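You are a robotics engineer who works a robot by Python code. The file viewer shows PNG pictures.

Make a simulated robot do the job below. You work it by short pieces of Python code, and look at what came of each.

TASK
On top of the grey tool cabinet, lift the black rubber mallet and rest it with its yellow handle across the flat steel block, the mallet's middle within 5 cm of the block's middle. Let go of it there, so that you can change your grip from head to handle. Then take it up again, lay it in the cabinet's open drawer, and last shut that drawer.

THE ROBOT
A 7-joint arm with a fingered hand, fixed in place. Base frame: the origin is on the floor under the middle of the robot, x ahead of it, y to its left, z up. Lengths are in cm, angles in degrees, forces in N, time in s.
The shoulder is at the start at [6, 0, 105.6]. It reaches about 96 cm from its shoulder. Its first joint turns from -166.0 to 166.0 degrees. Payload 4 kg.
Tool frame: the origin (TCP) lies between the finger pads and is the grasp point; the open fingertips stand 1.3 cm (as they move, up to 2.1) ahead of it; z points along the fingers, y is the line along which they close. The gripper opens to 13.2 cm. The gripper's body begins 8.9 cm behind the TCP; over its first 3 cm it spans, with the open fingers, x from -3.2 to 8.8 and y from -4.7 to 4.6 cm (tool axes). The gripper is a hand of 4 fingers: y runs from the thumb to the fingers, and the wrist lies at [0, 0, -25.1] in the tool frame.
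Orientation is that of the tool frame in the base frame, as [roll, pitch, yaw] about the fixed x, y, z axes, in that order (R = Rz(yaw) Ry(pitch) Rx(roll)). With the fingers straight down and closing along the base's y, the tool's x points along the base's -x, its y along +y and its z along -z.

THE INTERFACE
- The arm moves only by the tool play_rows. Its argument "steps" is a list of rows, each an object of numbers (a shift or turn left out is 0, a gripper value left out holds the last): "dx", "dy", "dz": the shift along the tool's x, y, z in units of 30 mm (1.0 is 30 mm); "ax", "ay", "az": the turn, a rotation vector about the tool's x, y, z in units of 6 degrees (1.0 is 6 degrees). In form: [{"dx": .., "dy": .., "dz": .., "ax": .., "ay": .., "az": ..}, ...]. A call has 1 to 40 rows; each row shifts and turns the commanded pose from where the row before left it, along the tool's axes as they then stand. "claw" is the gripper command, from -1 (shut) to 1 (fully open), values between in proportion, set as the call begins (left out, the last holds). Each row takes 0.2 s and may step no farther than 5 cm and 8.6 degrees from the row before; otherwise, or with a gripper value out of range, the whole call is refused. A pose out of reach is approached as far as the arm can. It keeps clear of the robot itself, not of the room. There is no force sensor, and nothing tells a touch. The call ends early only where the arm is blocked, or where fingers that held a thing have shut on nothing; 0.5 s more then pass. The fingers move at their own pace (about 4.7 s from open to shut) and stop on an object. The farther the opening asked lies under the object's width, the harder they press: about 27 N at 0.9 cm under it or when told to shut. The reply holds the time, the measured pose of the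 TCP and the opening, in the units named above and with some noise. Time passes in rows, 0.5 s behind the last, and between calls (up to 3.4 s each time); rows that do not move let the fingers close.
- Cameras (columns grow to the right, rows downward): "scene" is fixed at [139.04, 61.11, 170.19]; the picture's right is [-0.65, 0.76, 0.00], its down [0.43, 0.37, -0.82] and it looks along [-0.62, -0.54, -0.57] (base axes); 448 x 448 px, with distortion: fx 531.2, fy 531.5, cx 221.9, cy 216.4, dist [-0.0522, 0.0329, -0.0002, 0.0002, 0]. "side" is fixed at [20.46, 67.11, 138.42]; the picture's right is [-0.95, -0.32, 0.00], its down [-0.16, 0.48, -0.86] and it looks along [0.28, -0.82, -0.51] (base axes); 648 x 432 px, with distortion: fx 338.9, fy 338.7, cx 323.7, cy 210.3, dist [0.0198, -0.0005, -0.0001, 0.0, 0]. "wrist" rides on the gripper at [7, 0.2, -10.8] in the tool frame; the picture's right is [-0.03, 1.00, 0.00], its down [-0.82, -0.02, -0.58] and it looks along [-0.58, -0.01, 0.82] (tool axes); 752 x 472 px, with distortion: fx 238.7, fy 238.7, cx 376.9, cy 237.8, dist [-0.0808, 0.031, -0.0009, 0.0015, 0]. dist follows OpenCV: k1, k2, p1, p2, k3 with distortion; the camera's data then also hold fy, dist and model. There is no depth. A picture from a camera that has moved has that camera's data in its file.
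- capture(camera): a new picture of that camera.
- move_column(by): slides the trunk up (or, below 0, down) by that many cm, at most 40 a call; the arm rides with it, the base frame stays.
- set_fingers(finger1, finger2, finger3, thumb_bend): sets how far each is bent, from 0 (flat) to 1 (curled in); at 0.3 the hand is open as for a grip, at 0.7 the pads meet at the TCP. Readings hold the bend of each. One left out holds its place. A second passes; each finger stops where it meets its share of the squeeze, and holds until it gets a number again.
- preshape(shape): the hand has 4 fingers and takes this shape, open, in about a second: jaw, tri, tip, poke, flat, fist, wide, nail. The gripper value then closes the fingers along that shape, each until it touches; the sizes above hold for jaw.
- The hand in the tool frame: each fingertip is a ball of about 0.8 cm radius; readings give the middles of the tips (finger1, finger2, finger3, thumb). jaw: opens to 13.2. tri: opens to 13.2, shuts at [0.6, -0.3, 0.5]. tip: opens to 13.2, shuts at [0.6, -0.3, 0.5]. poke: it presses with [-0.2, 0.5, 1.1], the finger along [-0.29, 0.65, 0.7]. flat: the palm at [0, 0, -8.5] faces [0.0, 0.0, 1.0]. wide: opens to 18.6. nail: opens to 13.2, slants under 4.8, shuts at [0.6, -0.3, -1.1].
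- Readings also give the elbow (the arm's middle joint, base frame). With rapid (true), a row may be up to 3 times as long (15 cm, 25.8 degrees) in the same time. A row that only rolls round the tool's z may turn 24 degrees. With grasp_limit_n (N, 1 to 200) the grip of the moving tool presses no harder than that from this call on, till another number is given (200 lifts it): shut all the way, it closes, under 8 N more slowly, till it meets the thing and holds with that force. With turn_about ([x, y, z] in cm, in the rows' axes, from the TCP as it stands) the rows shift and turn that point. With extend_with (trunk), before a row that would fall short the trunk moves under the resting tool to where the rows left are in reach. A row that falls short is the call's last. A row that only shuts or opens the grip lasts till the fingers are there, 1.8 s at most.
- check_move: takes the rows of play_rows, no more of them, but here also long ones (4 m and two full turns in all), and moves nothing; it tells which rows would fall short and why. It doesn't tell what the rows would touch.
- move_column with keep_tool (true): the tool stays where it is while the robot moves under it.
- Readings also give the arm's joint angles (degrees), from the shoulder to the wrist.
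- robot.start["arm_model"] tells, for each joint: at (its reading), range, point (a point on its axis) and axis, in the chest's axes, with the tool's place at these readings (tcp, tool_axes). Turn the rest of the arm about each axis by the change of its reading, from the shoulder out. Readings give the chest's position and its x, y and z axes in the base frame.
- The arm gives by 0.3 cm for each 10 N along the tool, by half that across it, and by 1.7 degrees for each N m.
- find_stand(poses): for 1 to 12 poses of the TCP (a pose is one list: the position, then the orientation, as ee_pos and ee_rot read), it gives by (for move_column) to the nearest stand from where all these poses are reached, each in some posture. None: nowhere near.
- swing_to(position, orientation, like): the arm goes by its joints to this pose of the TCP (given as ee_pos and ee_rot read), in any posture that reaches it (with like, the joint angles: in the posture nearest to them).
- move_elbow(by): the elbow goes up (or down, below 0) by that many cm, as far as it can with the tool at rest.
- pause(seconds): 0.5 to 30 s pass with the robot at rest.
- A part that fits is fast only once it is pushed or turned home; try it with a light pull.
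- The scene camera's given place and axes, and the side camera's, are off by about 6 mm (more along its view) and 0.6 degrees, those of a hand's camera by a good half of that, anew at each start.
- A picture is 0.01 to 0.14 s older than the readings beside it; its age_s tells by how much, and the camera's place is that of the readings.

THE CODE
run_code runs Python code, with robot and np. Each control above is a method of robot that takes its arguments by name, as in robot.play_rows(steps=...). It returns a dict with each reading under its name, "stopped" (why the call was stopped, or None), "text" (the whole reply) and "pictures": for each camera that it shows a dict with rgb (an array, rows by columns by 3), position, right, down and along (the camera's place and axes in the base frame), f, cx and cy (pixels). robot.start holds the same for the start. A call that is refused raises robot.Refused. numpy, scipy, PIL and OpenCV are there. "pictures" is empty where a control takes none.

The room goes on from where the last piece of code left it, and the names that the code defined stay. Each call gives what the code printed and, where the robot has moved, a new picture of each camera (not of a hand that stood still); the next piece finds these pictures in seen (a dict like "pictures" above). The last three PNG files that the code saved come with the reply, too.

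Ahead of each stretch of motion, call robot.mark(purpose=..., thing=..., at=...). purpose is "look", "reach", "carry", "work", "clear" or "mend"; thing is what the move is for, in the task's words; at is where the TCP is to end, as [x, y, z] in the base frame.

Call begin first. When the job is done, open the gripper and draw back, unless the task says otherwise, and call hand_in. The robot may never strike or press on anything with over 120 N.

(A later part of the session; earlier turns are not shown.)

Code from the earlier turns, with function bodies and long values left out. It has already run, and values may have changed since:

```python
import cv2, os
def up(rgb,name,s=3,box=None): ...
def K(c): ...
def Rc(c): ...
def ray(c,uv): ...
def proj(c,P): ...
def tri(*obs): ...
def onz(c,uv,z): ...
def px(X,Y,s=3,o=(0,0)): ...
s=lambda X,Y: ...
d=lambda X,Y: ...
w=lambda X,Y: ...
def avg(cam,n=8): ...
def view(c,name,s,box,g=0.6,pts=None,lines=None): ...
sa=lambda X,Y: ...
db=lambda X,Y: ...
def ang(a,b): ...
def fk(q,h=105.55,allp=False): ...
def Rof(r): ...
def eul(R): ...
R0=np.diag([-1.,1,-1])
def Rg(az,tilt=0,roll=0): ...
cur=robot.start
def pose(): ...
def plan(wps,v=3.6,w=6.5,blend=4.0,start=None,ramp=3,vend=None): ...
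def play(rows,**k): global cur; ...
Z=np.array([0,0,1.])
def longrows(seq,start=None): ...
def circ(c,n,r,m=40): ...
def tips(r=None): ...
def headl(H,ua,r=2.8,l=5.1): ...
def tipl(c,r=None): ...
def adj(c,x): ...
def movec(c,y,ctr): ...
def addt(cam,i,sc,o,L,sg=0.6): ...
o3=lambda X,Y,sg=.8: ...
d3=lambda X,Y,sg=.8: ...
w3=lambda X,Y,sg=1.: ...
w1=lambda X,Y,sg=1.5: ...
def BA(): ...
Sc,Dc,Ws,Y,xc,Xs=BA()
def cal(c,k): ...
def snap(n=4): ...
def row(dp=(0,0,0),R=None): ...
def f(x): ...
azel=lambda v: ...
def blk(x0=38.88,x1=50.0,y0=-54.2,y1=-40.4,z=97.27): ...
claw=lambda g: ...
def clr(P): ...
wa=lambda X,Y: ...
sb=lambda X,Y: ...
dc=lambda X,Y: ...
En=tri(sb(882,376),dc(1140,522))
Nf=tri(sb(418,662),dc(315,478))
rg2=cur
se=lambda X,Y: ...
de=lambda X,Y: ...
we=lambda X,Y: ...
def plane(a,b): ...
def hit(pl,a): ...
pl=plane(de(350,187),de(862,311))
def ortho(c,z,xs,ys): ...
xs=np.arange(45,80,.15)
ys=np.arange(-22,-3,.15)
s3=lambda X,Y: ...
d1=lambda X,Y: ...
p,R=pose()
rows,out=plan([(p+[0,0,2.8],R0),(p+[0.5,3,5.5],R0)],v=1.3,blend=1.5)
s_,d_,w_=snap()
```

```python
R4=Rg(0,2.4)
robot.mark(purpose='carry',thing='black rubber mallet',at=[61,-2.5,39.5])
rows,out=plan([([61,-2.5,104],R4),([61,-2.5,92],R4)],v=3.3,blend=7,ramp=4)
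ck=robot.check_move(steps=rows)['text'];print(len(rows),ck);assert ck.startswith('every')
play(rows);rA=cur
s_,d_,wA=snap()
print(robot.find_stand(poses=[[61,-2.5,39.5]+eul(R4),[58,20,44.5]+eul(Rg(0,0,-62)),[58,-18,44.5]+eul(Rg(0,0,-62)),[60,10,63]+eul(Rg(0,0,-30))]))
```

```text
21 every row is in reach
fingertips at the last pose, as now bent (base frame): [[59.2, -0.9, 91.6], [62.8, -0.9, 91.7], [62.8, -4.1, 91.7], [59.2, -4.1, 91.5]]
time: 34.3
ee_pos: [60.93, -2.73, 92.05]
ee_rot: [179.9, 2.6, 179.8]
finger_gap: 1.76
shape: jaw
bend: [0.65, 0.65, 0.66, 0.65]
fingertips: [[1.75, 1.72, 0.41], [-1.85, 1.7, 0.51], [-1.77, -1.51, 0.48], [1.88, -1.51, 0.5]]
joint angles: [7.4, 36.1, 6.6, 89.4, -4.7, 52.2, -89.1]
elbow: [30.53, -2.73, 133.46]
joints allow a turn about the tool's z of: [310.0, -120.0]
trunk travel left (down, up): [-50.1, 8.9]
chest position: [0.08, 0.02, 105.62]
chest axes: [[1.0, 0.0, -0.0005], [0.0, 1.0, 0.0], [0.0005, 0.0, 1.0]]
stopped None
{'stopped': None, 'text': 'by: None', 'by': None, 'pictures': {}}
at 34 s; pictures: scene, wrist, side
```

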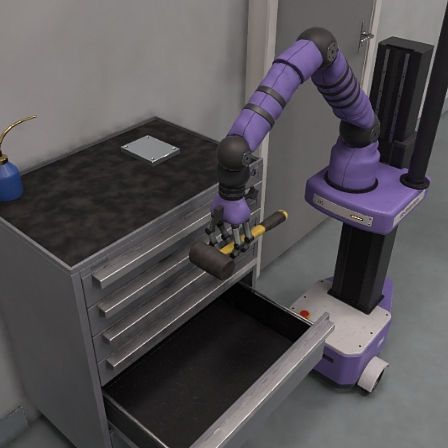

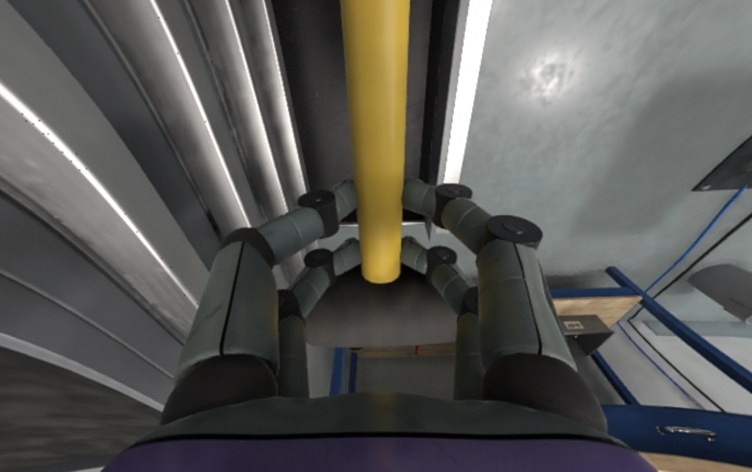

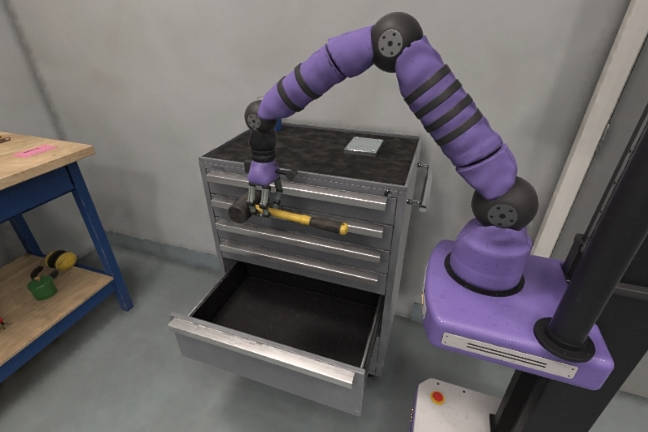

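```python
print(robot.find_stand(poses=[[61,-2.5,39.5]+eul(R4),[52,19,44.5]+eul(Rg(0,0,-62)),[52,-18,44.5]+eul(Rg(0,0,-62)),[56,10,63]+eul(Rg(0,0,-30))]))
cur=robot.move_column(by=-40);print(cur['text'],cur['stopped']);rB=cur
s_,d_,wB=snap(8)
view(wB,'a.png',2,(0,0,752,400),0.45)
view(s_,'b.png',6,(150,250,330,400),0.55,lines=tipl(s_))
view(d_,'c.png',8,(220,240,380,350),0.55,lines=tipl(d_))
```

```text
{'stopped': None, 'text': 'by: -30.0', 'by': -30.0, 'pictures': {}}
time: 39.7
ee_pos: [61.01, -2.74, 52.19]
ee_rot: [179.9, 2.6, 179.8]
finger_gap: 1.76
shape: jaw
bend: [0.65, 0.65, 0.66, 0.65]
fingertips: [[1.75, 1.72, 0.41], [-1.85, 1.7, 0.51], [-1.77, -1.51, 0.48], [1.88, -1.51, 0.5]]
joint angles: [6.9, 36.1, 5.9, 89.3, -4.2, 52.2, -89.5]
elbow: [30.83, -2.65, 93.46]
trunk travel left (down, up): [-10.1, 48.9]
chest position: [-0.03, 0.04, 65.59]
chest axes: [[1.0, 0.0, -0.0005], [0.0, 1.0, 0.0], [0.0005, 0.0, 1.0]] None
at 40 s; pictures: scene, wrist, side, a.png, b.png, c.png
```

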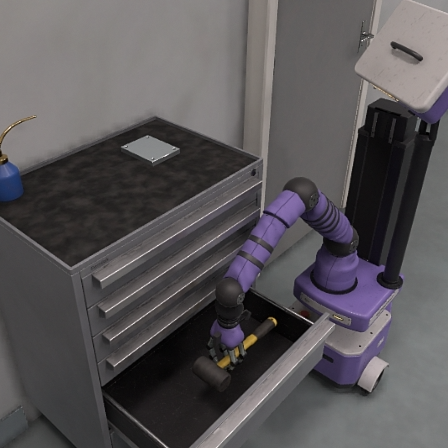

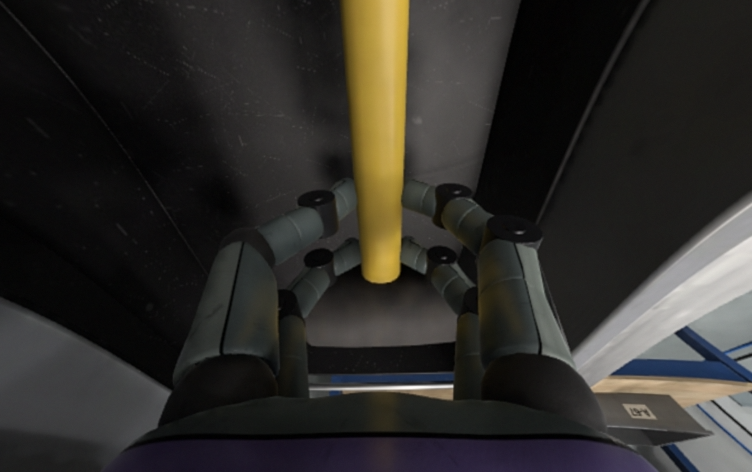

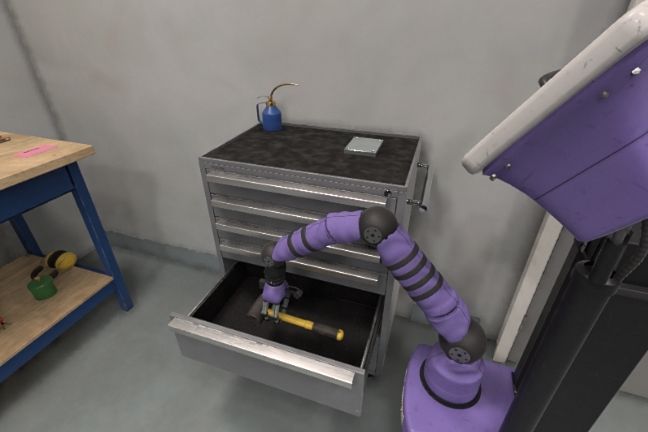

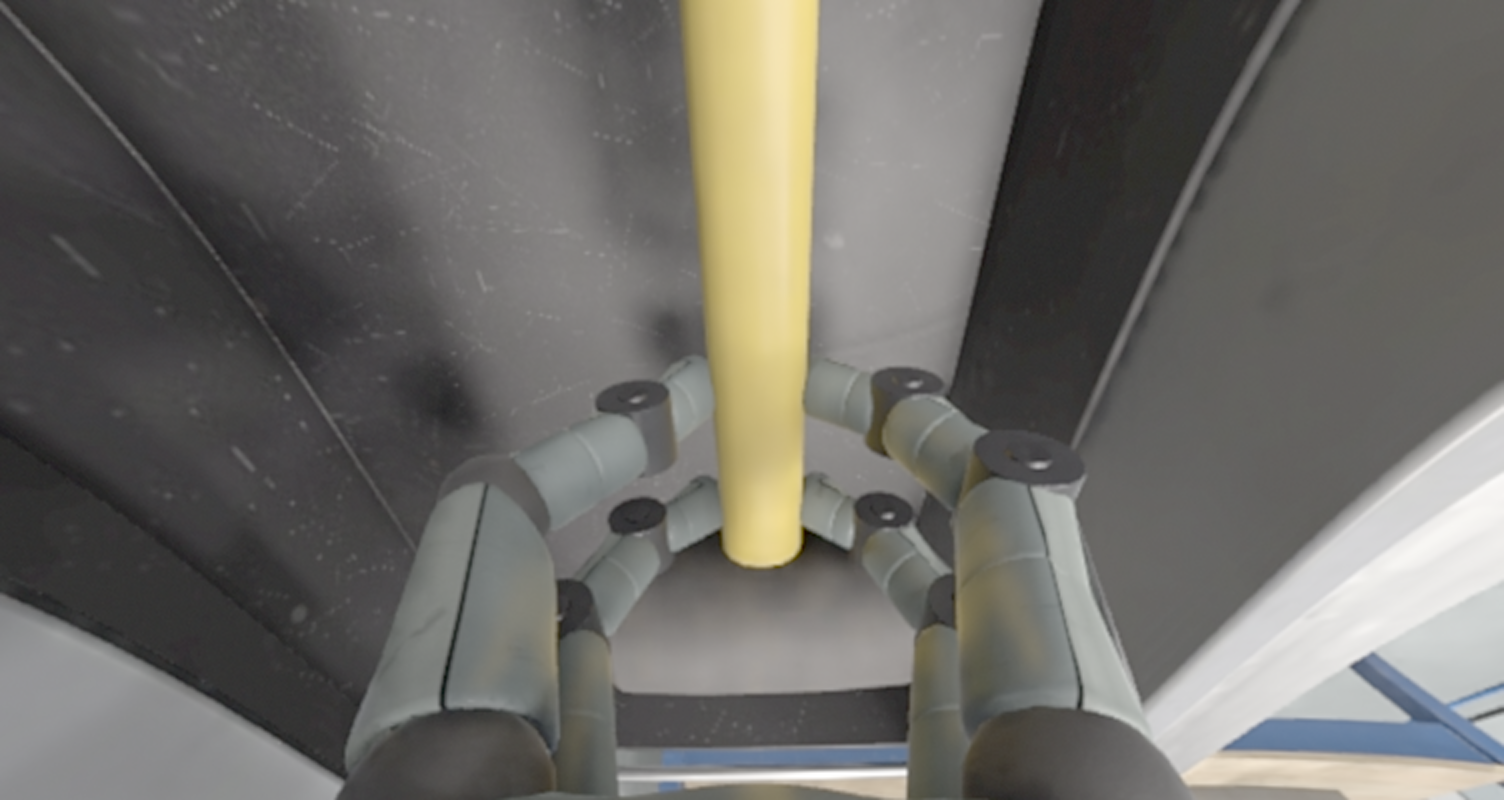

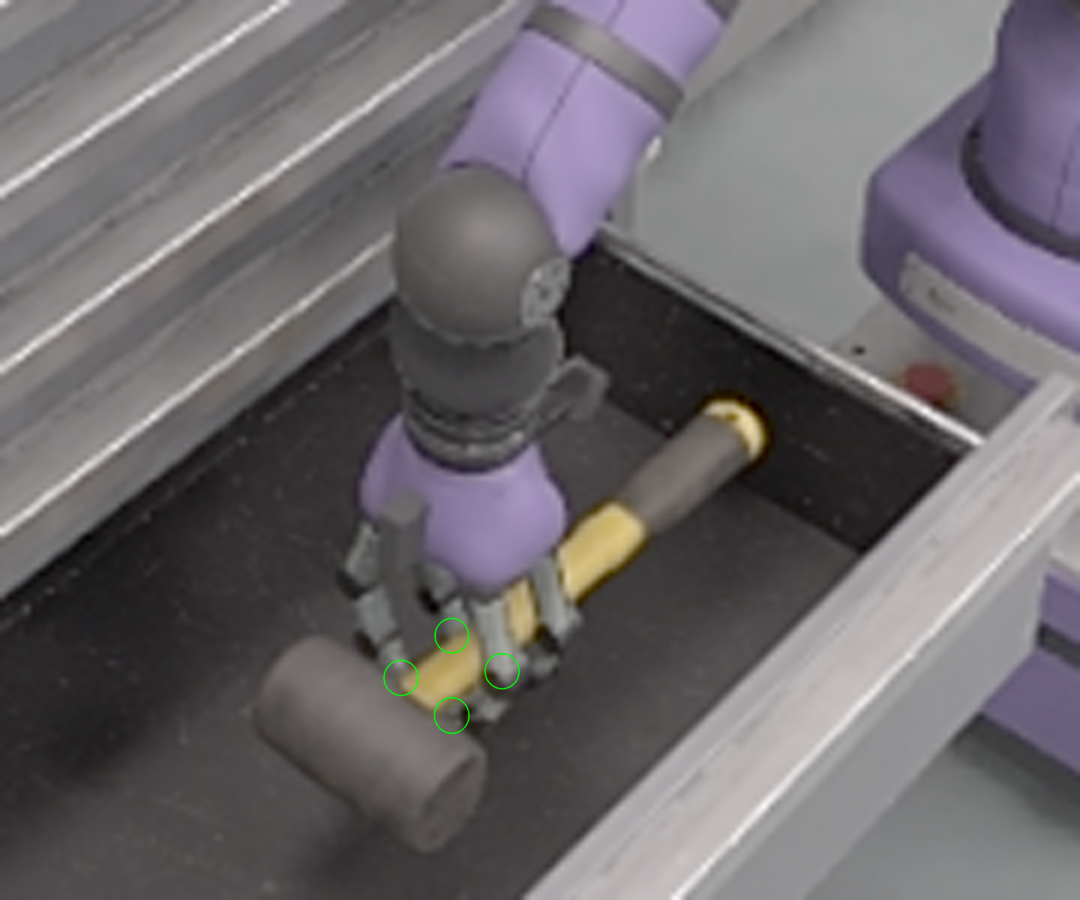

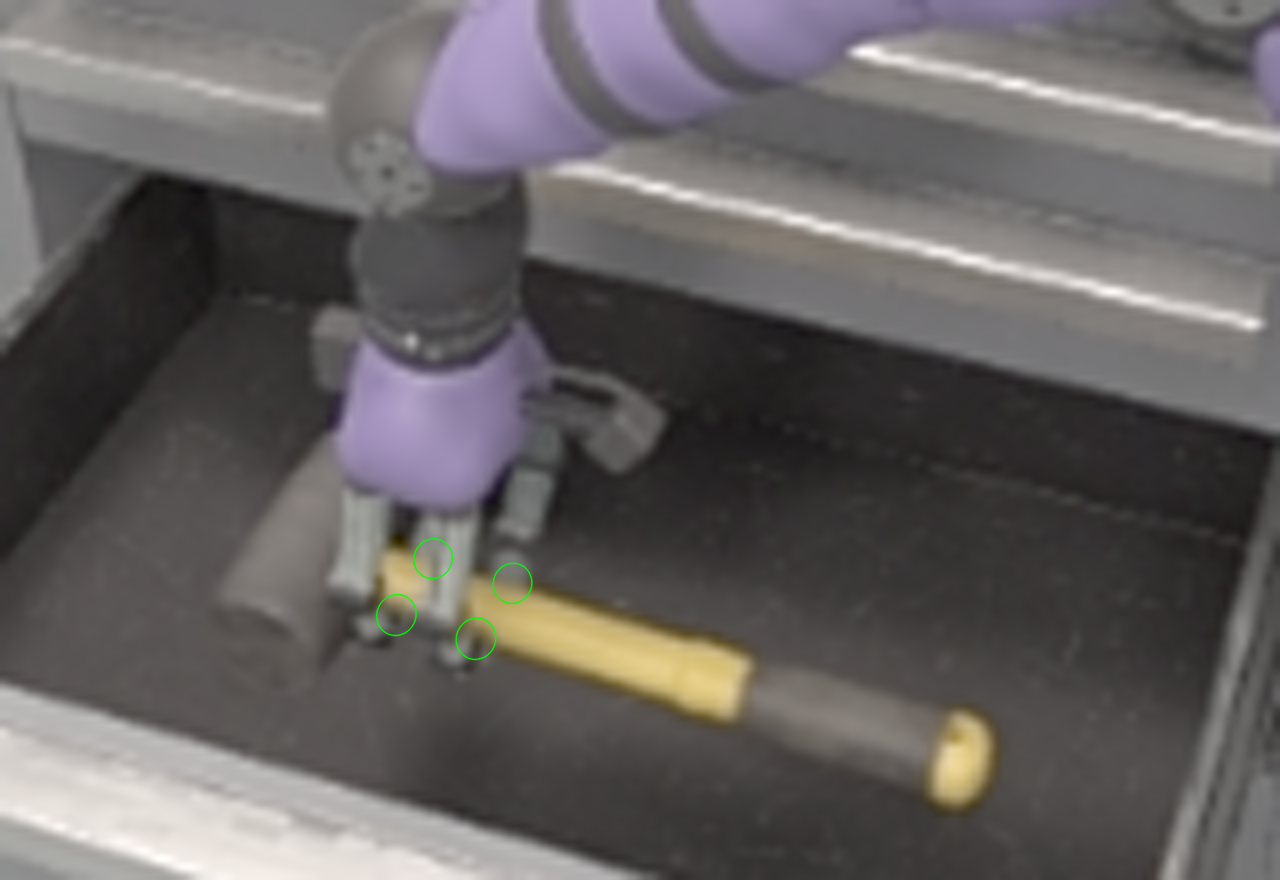

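```python
p,R=pose();pg,Rgp=np.array(rg2['ee_pos']),Rof(rg2)
print('end',tri((s_,px(735,432,6,(150,250))),(d_,px(960,760,8,(220,240)))),p+R@Rgp.T@(En[0]-pg))
print('face',tri((s_,px(452,803,6,(150,250))),(d_,px(258,648,8,(220,240)))),p+R@Rgp.T@(Nf[0]-pg))
rows,out=plan([([61,-2.7,42.8],R)],v=2.0);play(rows);rC=cur
s_,d_,wC=snap(8)
xs=np.arange(54,68,.08);ys=np.arange(-20,-8,.08)
for z in np.arange(35.4,38.3,.3):
    a=ortho(wB,z,xs,ys);b=ortho(wC,z,xs,ys);m=cv2.matchTemplate(a,b[8:-8,8:-8],cv2.TM_CCOEFF_NORMED);_,v,_,l=cv2.minMaxLoc(m);print(round(z,1),round(v,3),(np.array(l)-8)*.08)
view(wC,'a.png',2,(0,0,752,400),0.45)
```

```text
end (array([39.03, -2.22, 51.1 ]), [0.13, 0.13]) [38.76074663 -2.4512815  50.56865298]
face (array([67.07,  2.64, 52.38]), [0.1, 0.1]) [66.80684979  1.8820613  51.79797715]
time: 41.8
ee_pos: [60.91, -2.67, 42.7]
ee_rot: [179.9, 2.6, 179.8]
finger_gap: 1.76
shape: jaw
bend: [0.65, 0.65, 0.66, 0.65]
fingertips: [[1.75, 1.72, 0.41], [-1.85, 1.7, 0.51], [-1.77, -1.51, 0.48], [1.88, -1.51, 0.5]]
joint angles: [6.6, 44.6, 5.5, 92.5, -5.6, 40.6, -88.4]
elbow: [34.43, -2.89, 89.51]
joints allow a turn about the tool's z of: [310.0, -120.0]
trunk travel left (down, up): [-10.1, 48.9]
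chest position: [-0.03, 0.04, 65.58]
chest axes: [[1.0, 0.0, -0.0005], [0.0, 1.0, 0.0], [0.0005, 0.0, 1.0]]
stopped None
35.4 0.299 [0.   0.16]
35.7 0.296 [0.   0.08]
36.0 0.263 [0. 0.]
36.3 0.226 [ 0.08 -0.08]
36.6 0.186 [ 0.08 -0.16]
36.9 0.152 [ 0.16 -0.24]
37.2 0.15 [ 0.16 -0.4 ]
37.5 0.138 [ 0.16 -0.48]
37.8 0.122 [ 0.24 -0.64]
38.1 0.087 [ 0.24 -0.64]
at 42 s; pictures: scene, wrist, side, a.png
```

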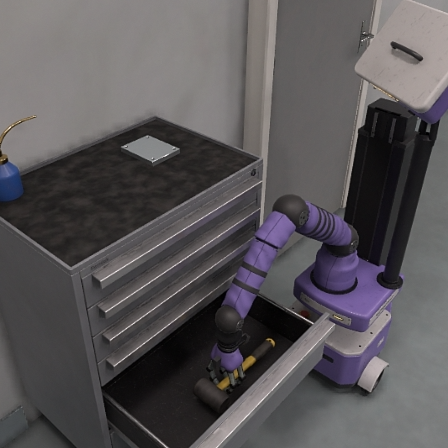

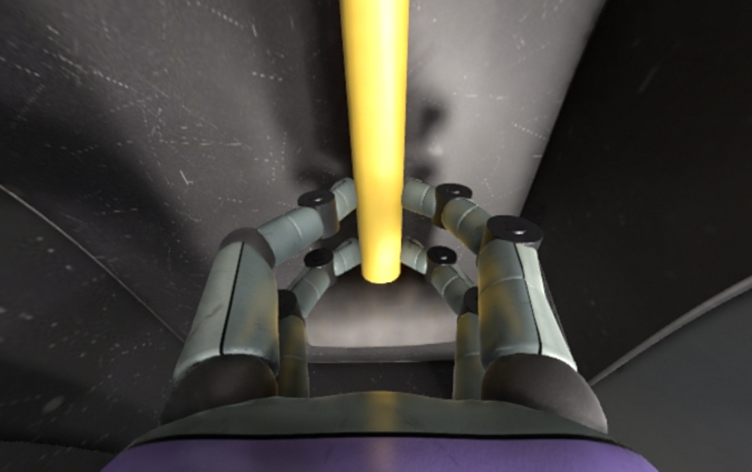

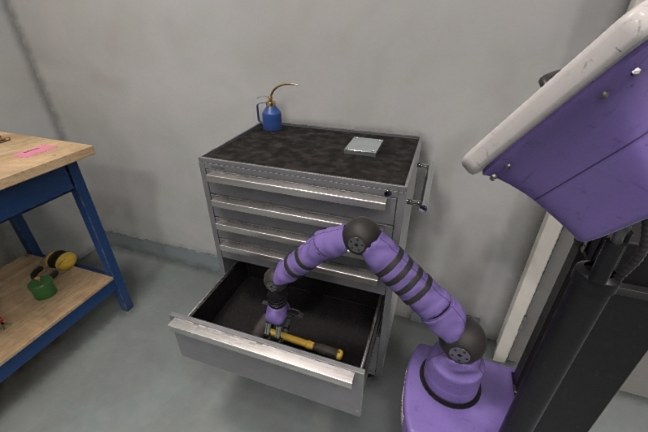

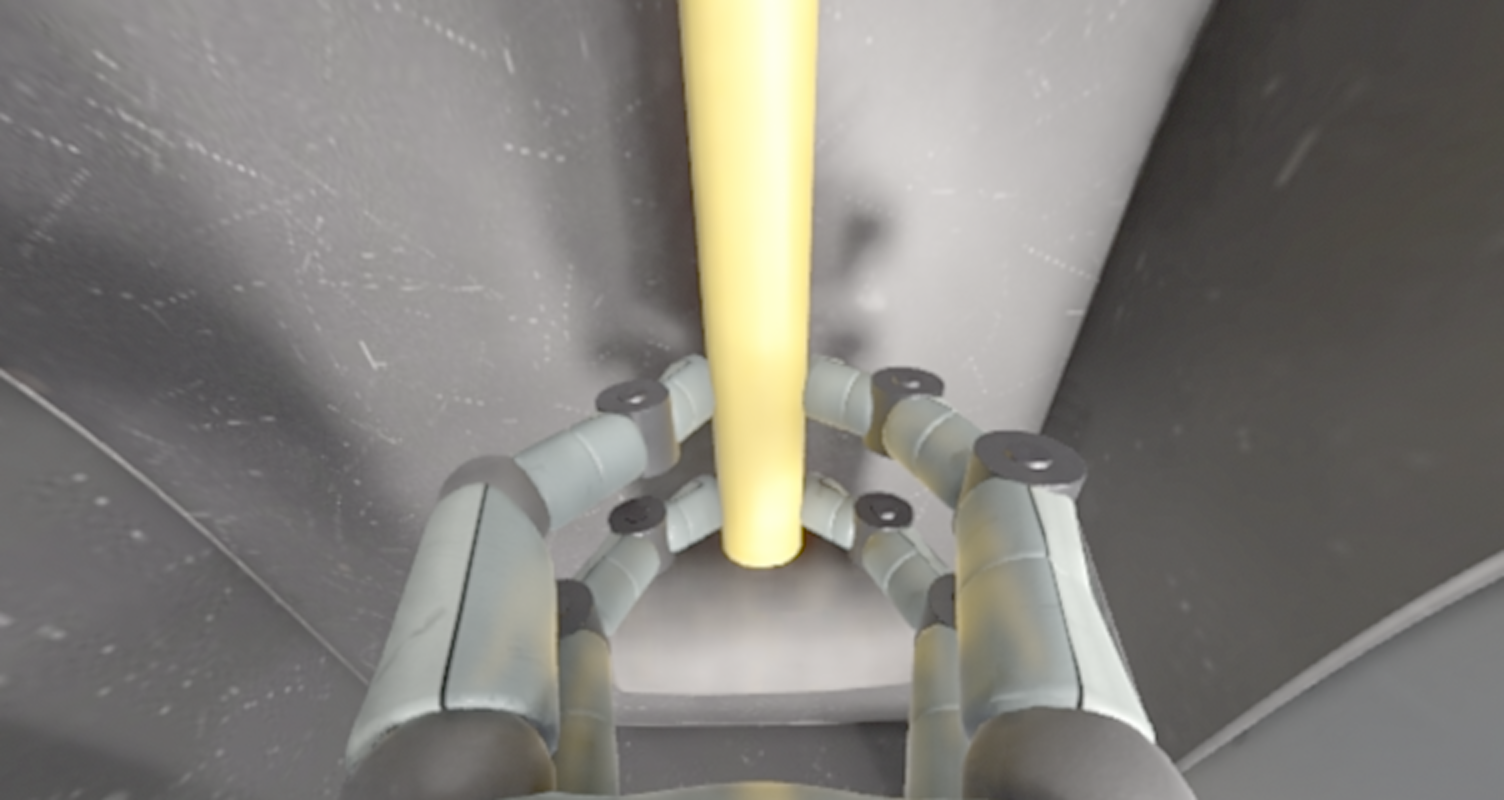

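```python
def ortho2(c,z,xs,ys,s1,s2):
    X,Y_=np.meshgrid(xs,ys);uv=proj(c,np.c_[X.ravel(),Y_.ravel(),np.full(X.size,z)]).astype(np.float32)
    g=np.log(5+cv2.remap(c['rgb'].mean(2).astype(np.float32),uv[:,0].reshape(X.shape),uv[:,1].reshape(X.shape),cv2.INTER_LINEAR))
    return cv2.GaussianBlur(g,(0,0),s1)-cv2.GaussianBlur(g,(0,0),s2)
xs=np.arange(51,72,.08);ys=np.arange(-27,-7,.08)
aS=ortho2(Sc,36.6,xs,ys,1,7);aD=ortho2(Dc,36.6,xs,ys,1,7)
for z in np.arange(35.0,37.1,.2):
    b=ortho2(wC,z,xs,ys,2,7)[20:-20,20:-20];o=[]
    for a in(aS,aD,ortho2(wB,z,xs,ys,2,7)):
        _,v,_,l=cv2.minMaxLoc(cv2.matchTemplate(a,b,cv2.TM_CCOEFF_NORMED));o+=[round(v,3),((np.array(l)-20)*.08).round(2)]
    print(round(z,1),*o)
```

```text
35.0 0.085 [-1.52  1.6 ] 0.089 [1.2 1.6] 0.126 [-1.6 -1.6]
35.2 0.093 [-1.6  1.6] 0.091 [-0.64  1.28] 0.138 [-1.6 -1.6]
35.4 0.093 [-1.6  1.6] 0.102 [-0.48  1.2 ] 0.137 [-1.6 -1.6]
35.6 0.117 [-0.56  0.8 ] 0.113 [-0.32  1.04] 0.13 [-1.44 -1.6 ]
35.8 0.148 [-0.4   0.64] 0.127 [-0.16  0.88] 0.131 [-1.36 -1.6 ]
36.0 0.172 [-0.32  0.48] 0.136 [-0.08  0.72] 0.131 [-1.28 -1.6 ]
36.2 0.18 [-0.16  0.32] 0.142 [0.08 0.56] 0.127 [-1.2 -1.6]
36.4 0.18 [-0.08  0.08] 0.148 [0.24 0.4 ] 0.124 [-1.12 -1.6 ]
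36.6 0.177 [ 0.   -0.16] 0.153 [0.32 0.08] 0.121 [-1.12 -1.6 ]
36.8 0.178 [ 0.08 -0.4 ] 0.167 [ 0.4  -0.16] 0.119 [-1.04 -1.6 ]
37.0 0.173 [ 0.16 -0.64] 0.181 [ 0.4 -0.4] 0.113 [-1.04 -1.6 ]
at 42 s; pictures: none, as the robot has not moved
```

```python
p,R=pose()
robot.mark(purpose='carry',thing='black rubber mallet',at=[61,-2.7,38.6])
rows,out=plan([([p[0],p[1],38.62],R)],v=0.9,ramp=2,vend=4);print(len(rows));play(rows)
s_,d_,wD=snap(8)
xs=np.arange(53,62,.06);ys=np.arange(-20,-8,.06)
for z in np.arange(35.4,36.9,.2):
    o=[]
    for wv in(wB,wC):
        _,v,_,l=cv2.minMaxLoc(cv2.matchTemplate(ortho2(wv,z,xs,ys,1,6),ortho2(wD,z,xs,ys,1.5,6)[10:-10,10:-10],cv2.TM_CCOEFF_NORMED));o+=[round(v,3),((np.array(l)-10)*.06).round(2)]
    print(round(z,1),*o)
```

```text
8
time: 43.8
ee_pos: [60.87, -2.73, 39.2]
ee_rot: [-180.0, 2.7, 179.7]
finger_gap: 1.78
shape: jaw
bend: [0.65, 0.65, 0.66, 0.65]
fingertips: [[1.75, 1.72, 0.41], [-1.85, 1.7, 0.51], [-1.79, -1.53, 0.37], [1.88, -1.51, 0.5]]
joint angles: [6.5, 48.3, 5.2, 92.6, -6.2, 36.6, -87.9]
elbow: [35.9, -3.15, 87.5]
joints allow a turn about the tool's z of: [310.0, -120.0]
trunk travel left (down, up): [-10.1, 48.9]
chest position: [-0.11, -0.01, 65.63]
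chest axes: [[1.0, 0.0, 0.0004], [0.0, 1.0, -0.0001], [-0.0004, 0.0001, 1.0]]
stopped None
35.4 0.53 [-0.18  0.54] 0.704 [-0.18  0.36]
35.6 0.603 [-0.12  0.42] 0.757 [-0.18  0.3 ]
35.8 0.677 [-0.12  0.3 ] 0.759 [-0.18  0.24]
36.0 0.685 [-0.12  0.24] 0.704 [-0.18  0.18]
36.2 0.637 [-0.06  0.12] 0.636 [-0.18  0.18]
36.4 0.529 [-0.06  0.06] 0.538 [-0.12  0.12]
36.6 0.433 [ 0.   -0.06] 0.453 [-0.12  0.12]
36.8 0.371 [ 0.   -0.18] 0.415 [-0.12  0.06]
at 44 s; pictures: scene, wrist, side
```

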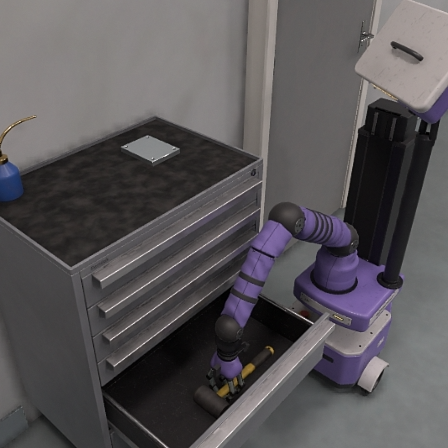

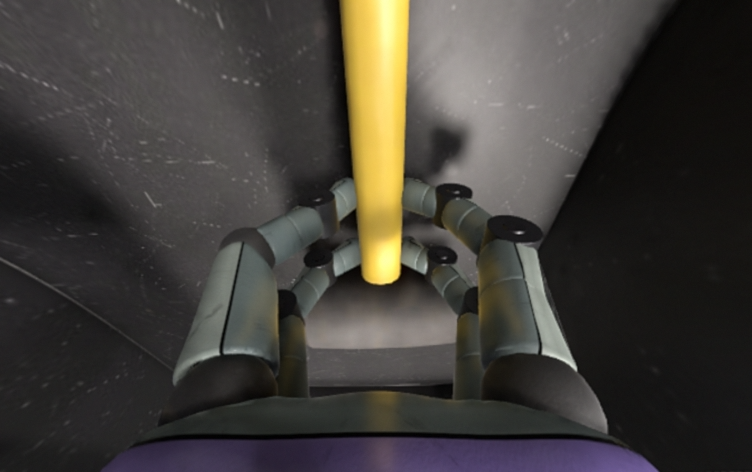

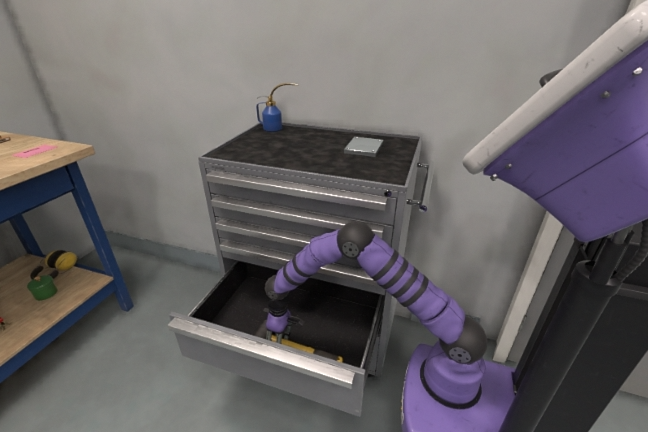

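```python
p,R=pose()
robot.mark(purpose='clear',thing='black rubber mallet',at=[60.5,-2.7,50.0])
rows,out=plan([([p[0]-0.4,p[1],50],R)],v=3.0)
play([row(0.2*Z),row(0.15*Z)]+[row()]*3+rows,claw=claw(4.8))
s_,d_,w_=snap(6)
view(w_,'a.png',2,(0,0,752,400),0.5)
view(wA,'b.png',2,(0,0,752,400),0.6)
```

```text
time: 46.6
ee_pos: [60.57, -2.6, 49.78]
ee_rot: [179.9, 2.8, 179.8]
finger_gap: 4.83
shape: jaw
bend: [0.56, 0.55, 0.56, 0.55]
fingertips: [[1.8, 3.15, 0.46], [-1.74, 3.22, 0.69], [-1.84, -3.14, 0.55], [1.94, -3.19, 0.47]]
joint angles: [7.7, 37.5, 7.1, 91.7, -5.5, 48.3, -88.5]
elbow: [31.27, -3.11, 93.01]
joints allow a turn about the tool's z of: [310.0, -120.0]
trunk travel left (down, up): [-10.1, 48.9]
chest position: [-0.07, -0.01, 65.62]
chest axes: [[1.0, 0.0, -0.0002], [0.0, 1.0, 0.0], [0.0002, 0.0, 1.0]]
stopped None
at 47 s; pictures: scene, wrist, side, a.png, b.png
```

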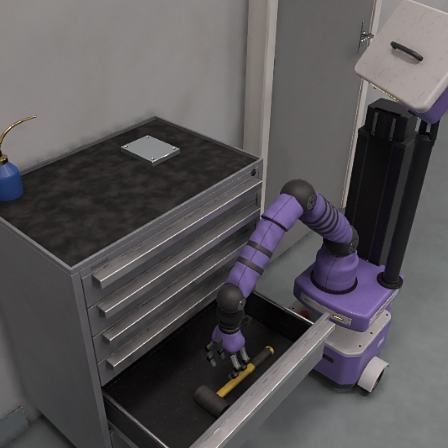

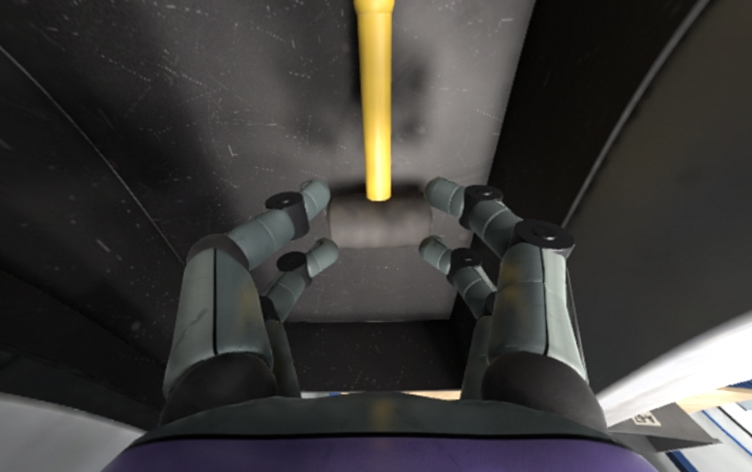

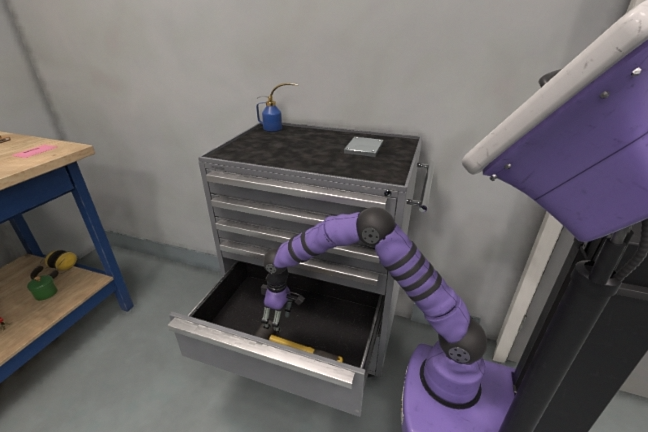

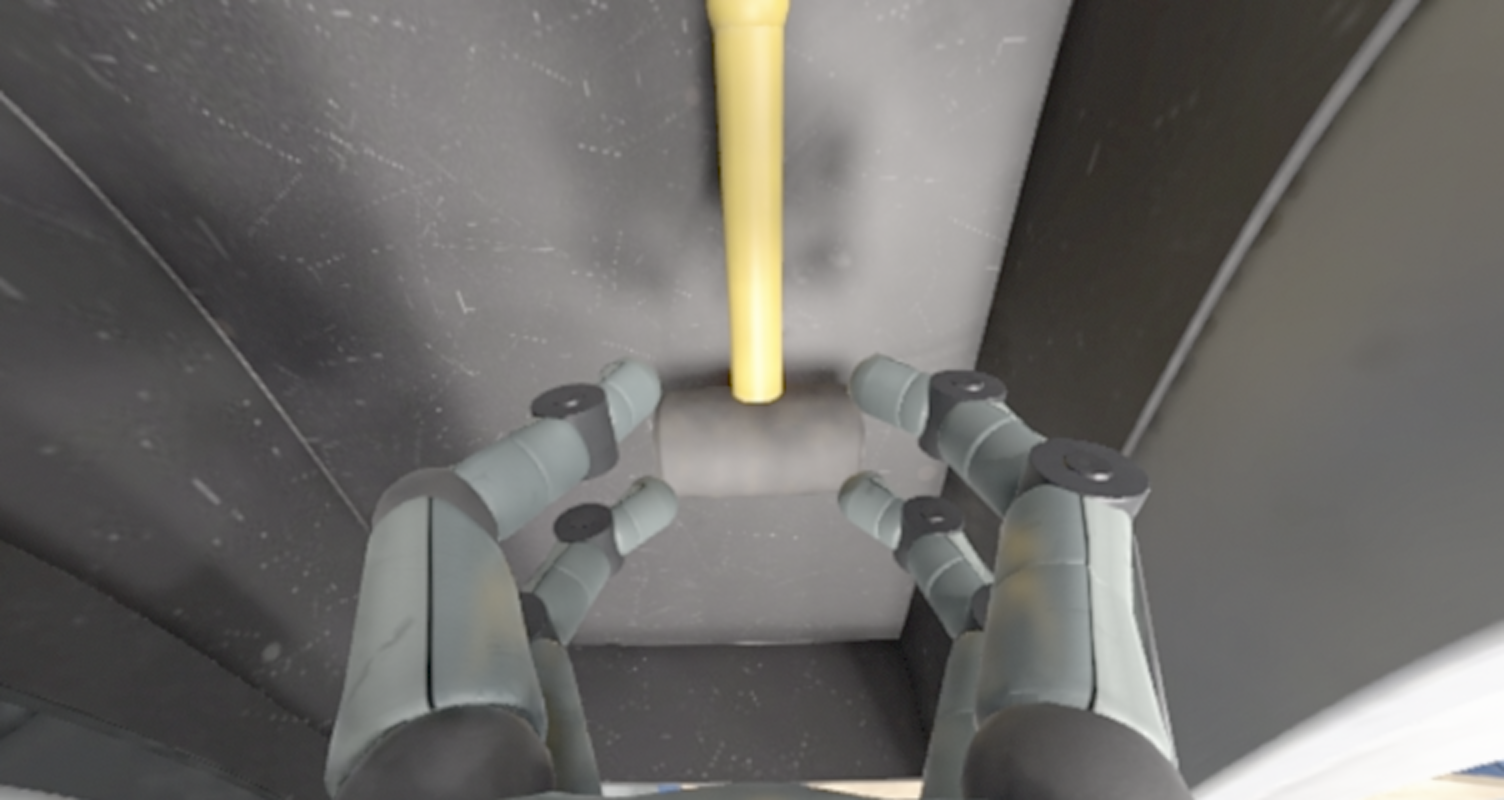

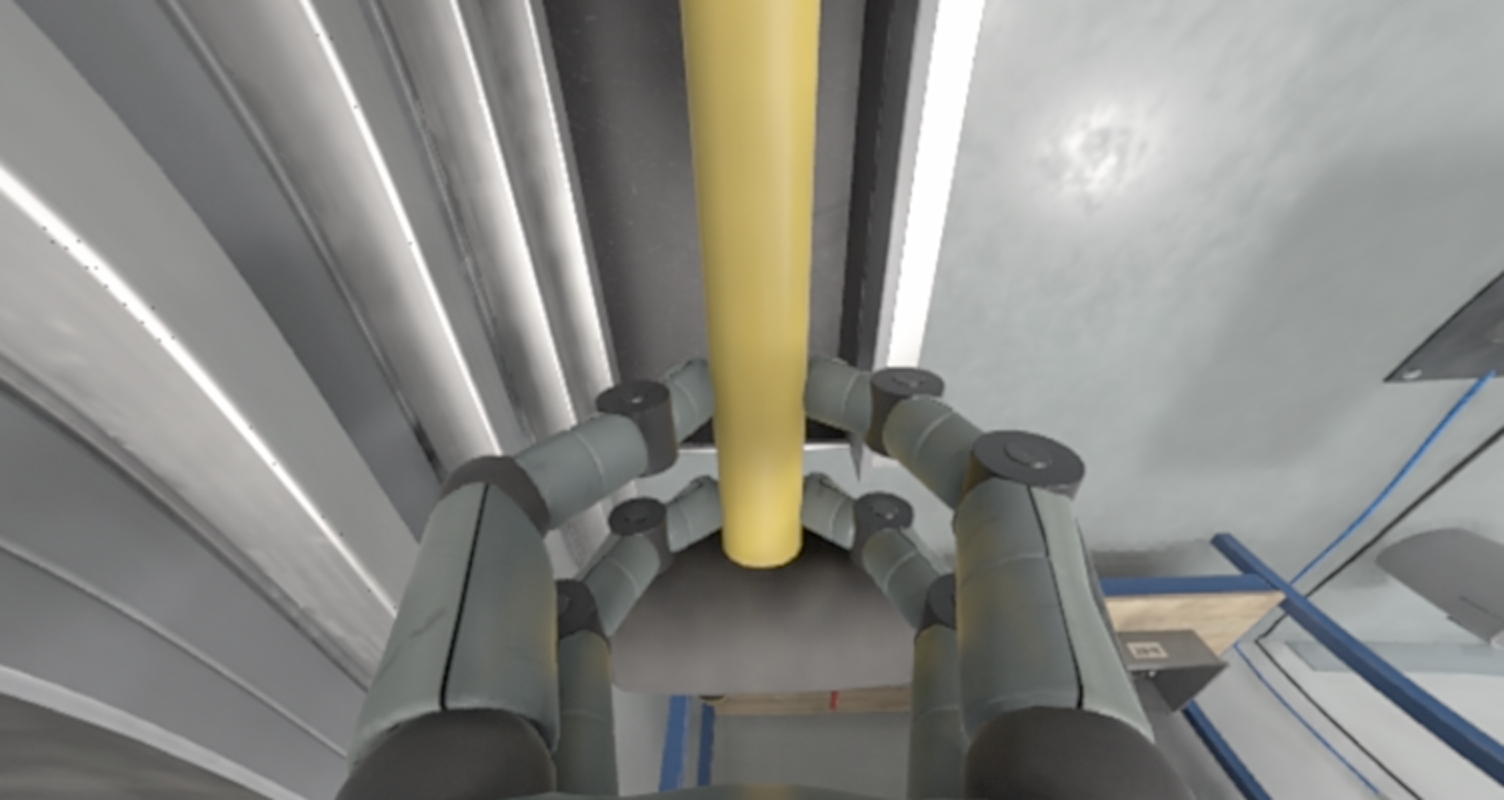

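```python
a2=lambda X,Y:(wA,px(X,Y,2));b2=lambda X,Y:(wB,px(X,Y,2))
pl=plane(a2(920,0),a2(879,360));print('front inner top',hit(pl,b2(1300,549)),hit(pl,b2(1450,423)))
pl=plane(a2(938,0),a2(889,360));print('front outer top',hit(pl,b2(1300,605)),hit(pl,b2(1450,476)))
pl=plane(a2(984,0),a2(920,360));print('handle outer top',hit(pl,b2(1300,690)),hit(pl,b2(1450,580)))
pl=plane(a2(541,0),a2(616,370));print('drawer4 bottom?',hit(pl,b2(100,640)),hit(pl,b2(300,750)))
R5=Rg(0,0,-65)
wps=[([59,-1,62.5],Rg(0,0,-14)),([53.5,21,62.5],Rg(0,0,-48)),([53,20,43.5],R5),([53.5,13.5,43],R5)]
rows,out=plan(wps,v=3.4,blend=5)
hp=np.array([[x,sy*y,z] for x in(-2.8,2.8) for sy in(-1,1) for y,z in((1,1.3),(3,0),(4,-2),(5.2,-4.5),(4.8,-9),(4.8,-14),(5.5,-25))]+[[10,0,-12]])
def dbox(P):
    d1=np.hypot(np.maximum(0,np.maximum(9-P[:,1],P[:,1]-11)),np.maximum(0,P[:,2]-56));d2=np.hypot(np.maximum(0,np.maximum(9-P[:,1],P[:,1]-14.5)),np.maximum(0,np.maximum(P[:,2]-55,52-P[:,2])))
    return min(d1.min(),d2.min())
print([float(round(dbox(q+hp@Q.T),1)) for q,Q in out])
print(len(rows),robot.check_move(steps=rows+longrows([([58,-17.8,43],R5),([58,-5,48],R5)],start=out[-1]))['text'])
```

```text
front inner top [61.91 10.03 55.21] [58.43  9.95 55.29]
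front outer top [63.83 11.16 55.41] [59.76 11.19 55.22]
handle outer top [68.61 14.57 55.26] [63.43 14.65 54.94]
drawer4 bottom? [ 62.26 -17.36  56.68] [ 68.71 -17.44  56.56]
[6.3, 5.9, 6.0, 7.1, 7.6, 6.8, 5.6, 5.0, 4.9, 5.9, 6.4, 6.7, 5.9, 4.5, 4.3, 4.3, 5.0, 4.9, 3.2, 1.5, 0.9]
21 every row is in reach
fingertips at the last pose, as now bent (base frame): [[56.2, -4.2, 44.9], [59.8, -4.3, 44.9], [59.9, -6.9, 50.7], [56.2, -6.9, 50.7]]
at 47 s; pictures: scene, wrist, side
```

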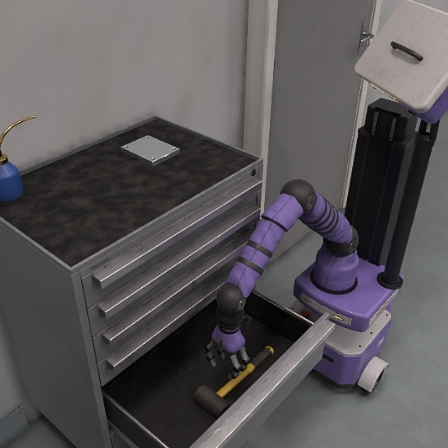

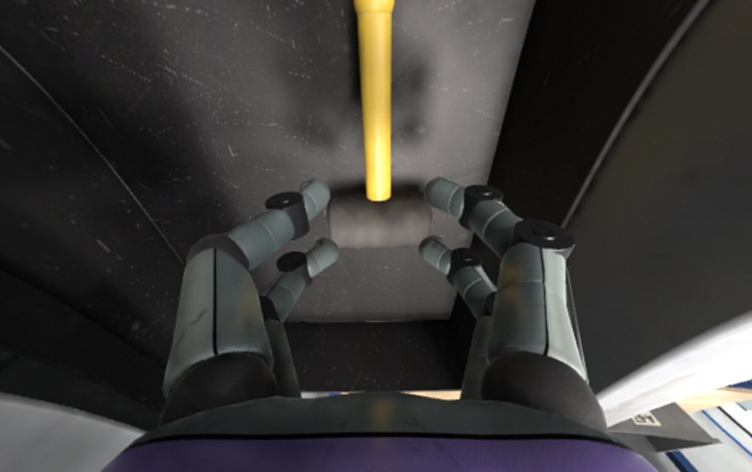

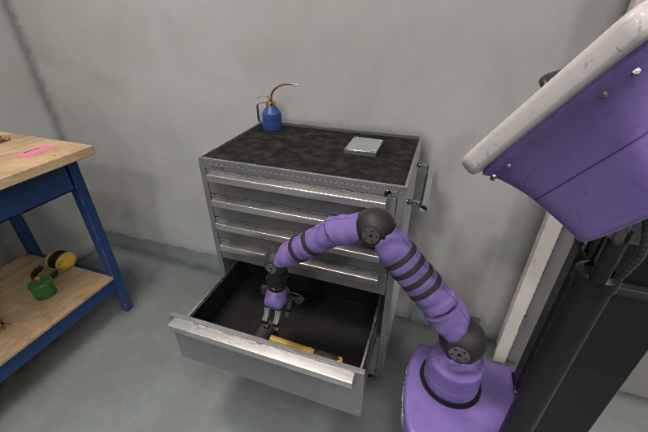

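```python
wps=[([59,-1,62.5],Rg(0,0,-14)),([54,21,62.5],Rg(0,0,-48)),([53.5,20,43.3],R5),([55,13.9,43],R5)]
rows,out=plan(wps,v=3.4,blend=5,vend=4)
ck=robot.check_move(steps=rows+longrows([([55,-17.5,43],R5)],start=out[-1]))['text'];assert ck.startswith('every'),ck
robot.mark(purpose='reach',thing="cabinet's open drawer",at=[55,13.9,43])
play(rows,claw=-1)
s_,d_,wE=snap(6);rE=cur
view(wE,'a.png',2,(0,0,752,472),0.7)
```

```text
time: 51.5
ee_pos: [54.87, 13.97, 42.9]
ee_rot: [-115.2, -0.6, -179.8]
finger_gap: 0.01
shape: jaw
bend: [0.7, 0.71, 0.71, 0.7]
fingertips: [[1.75, 0.8, 0.49], [-1.75, 0.68, 0.4], [-1.85, -0.64, 0.52], [1.79, -0.51, 0.53]]
joint angles: [-41.0, 69.4, -7.8, 67.9, -40.5, 90.5, -36.9]
elbow: [33.55, 23.32, 75.15]
joints allow a turn about the tool's z of: [260.0, -140.0]
trunk travel left (down, up): [-10.1, 48.9]
chest position: [0.07, 0.09, 65.52]
chest axes: [[1.0, 0.0, -0.0002], [0.0, 1.0, -0.0001], [0.0002, 0.0001, 1.0]]
stopped None
at 52 s; pictures: scene, wrist, side, a.png
```

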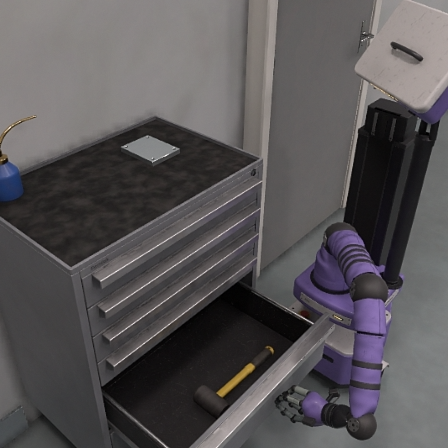

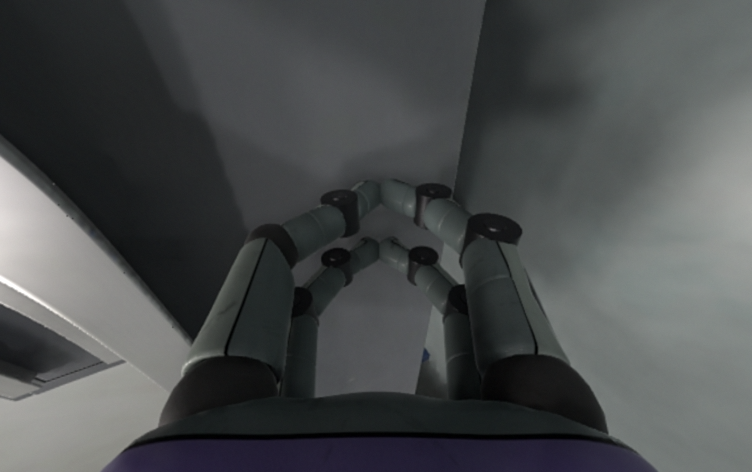

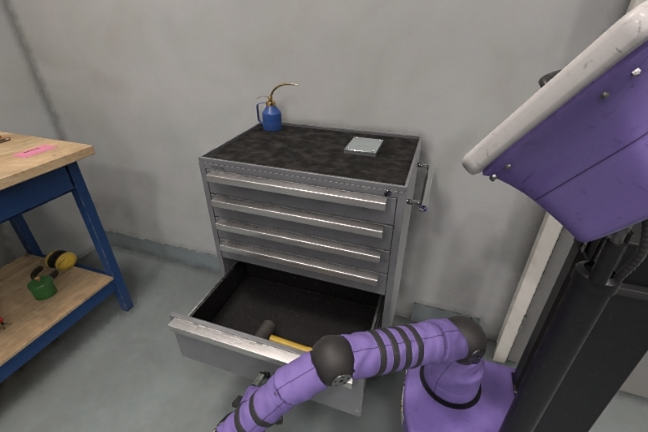

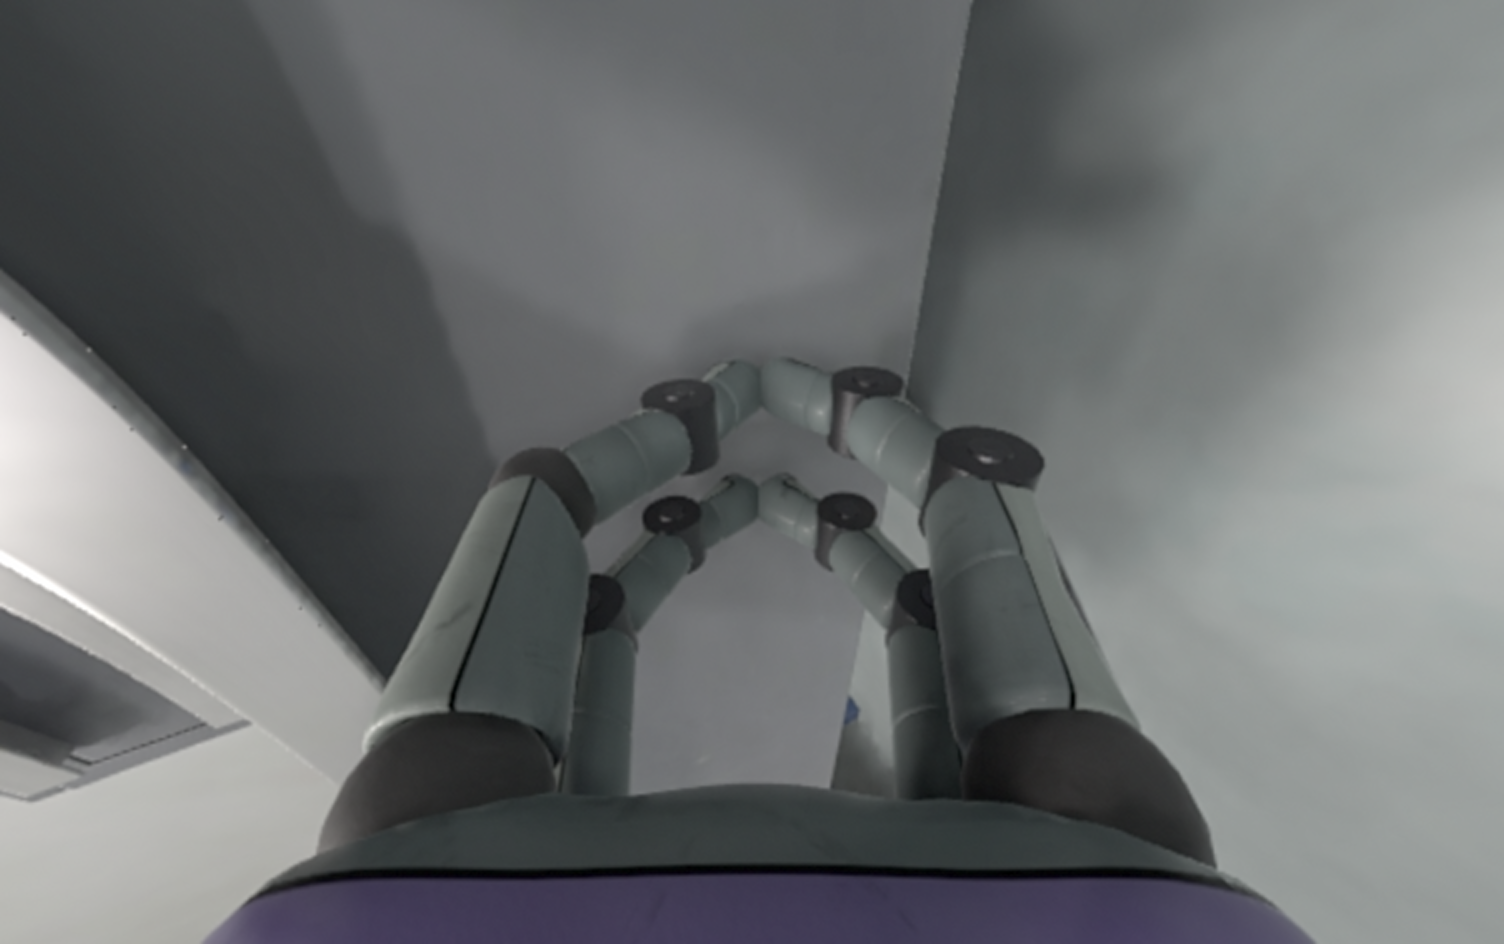

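```python
p,R=pose()
robot.mark(purpose='work',thing="cabinet's open drawer",at=[55,-17.2,43])
st=[0.4,0.5,0.6,0.9,1.3,1.7]+[2.0]*10+[1.6,1.1,0.6,0.3];print(sum(st))
play([row((0,-a,0)) for a in st])
s_,d_,wF=snap(6);rF=cur
view(wF,'a.png',2,(0,0,752,472),0.7)
view(s_,'b.png',6,(85,300,245,448),0.7)
```

```text
29.0
time: 55.9
ee_pos: [54.91, -15.04, 42.93]
ee_rot: [-115.3, -0.6, -179.8]
finger_gap: 0.01
shape: jaw
bend: [0.7, 0.71, 0.72, 0.71]
fingertips: [[1.8, 0.7, 0.41], [-1.78, 0.57, 0.44], [-1.8, -0.35, 0.39], [1.82, -0.15, 0.25]]
joint angles: [-23.9, 59.2, -20.1, 99.9, -58.0, 57.6, -31.7]
elbow: [37.17, 12.63, 81.77]
joints allow a turn about the tool's z of: [290.0, -150.0]
trunk travel left (down, up): [-10.1, 48.9]
chest position: [0.08, 0.09, 65.52]
chest axes: [[1.0, 0.0, -0.0003], [0.0, 1.0, -0.0001], [0.0003, 0.0001, 1.0]]
stopped None
at 56 s; pictures: scene, wrist, side, a.png, b.png
```

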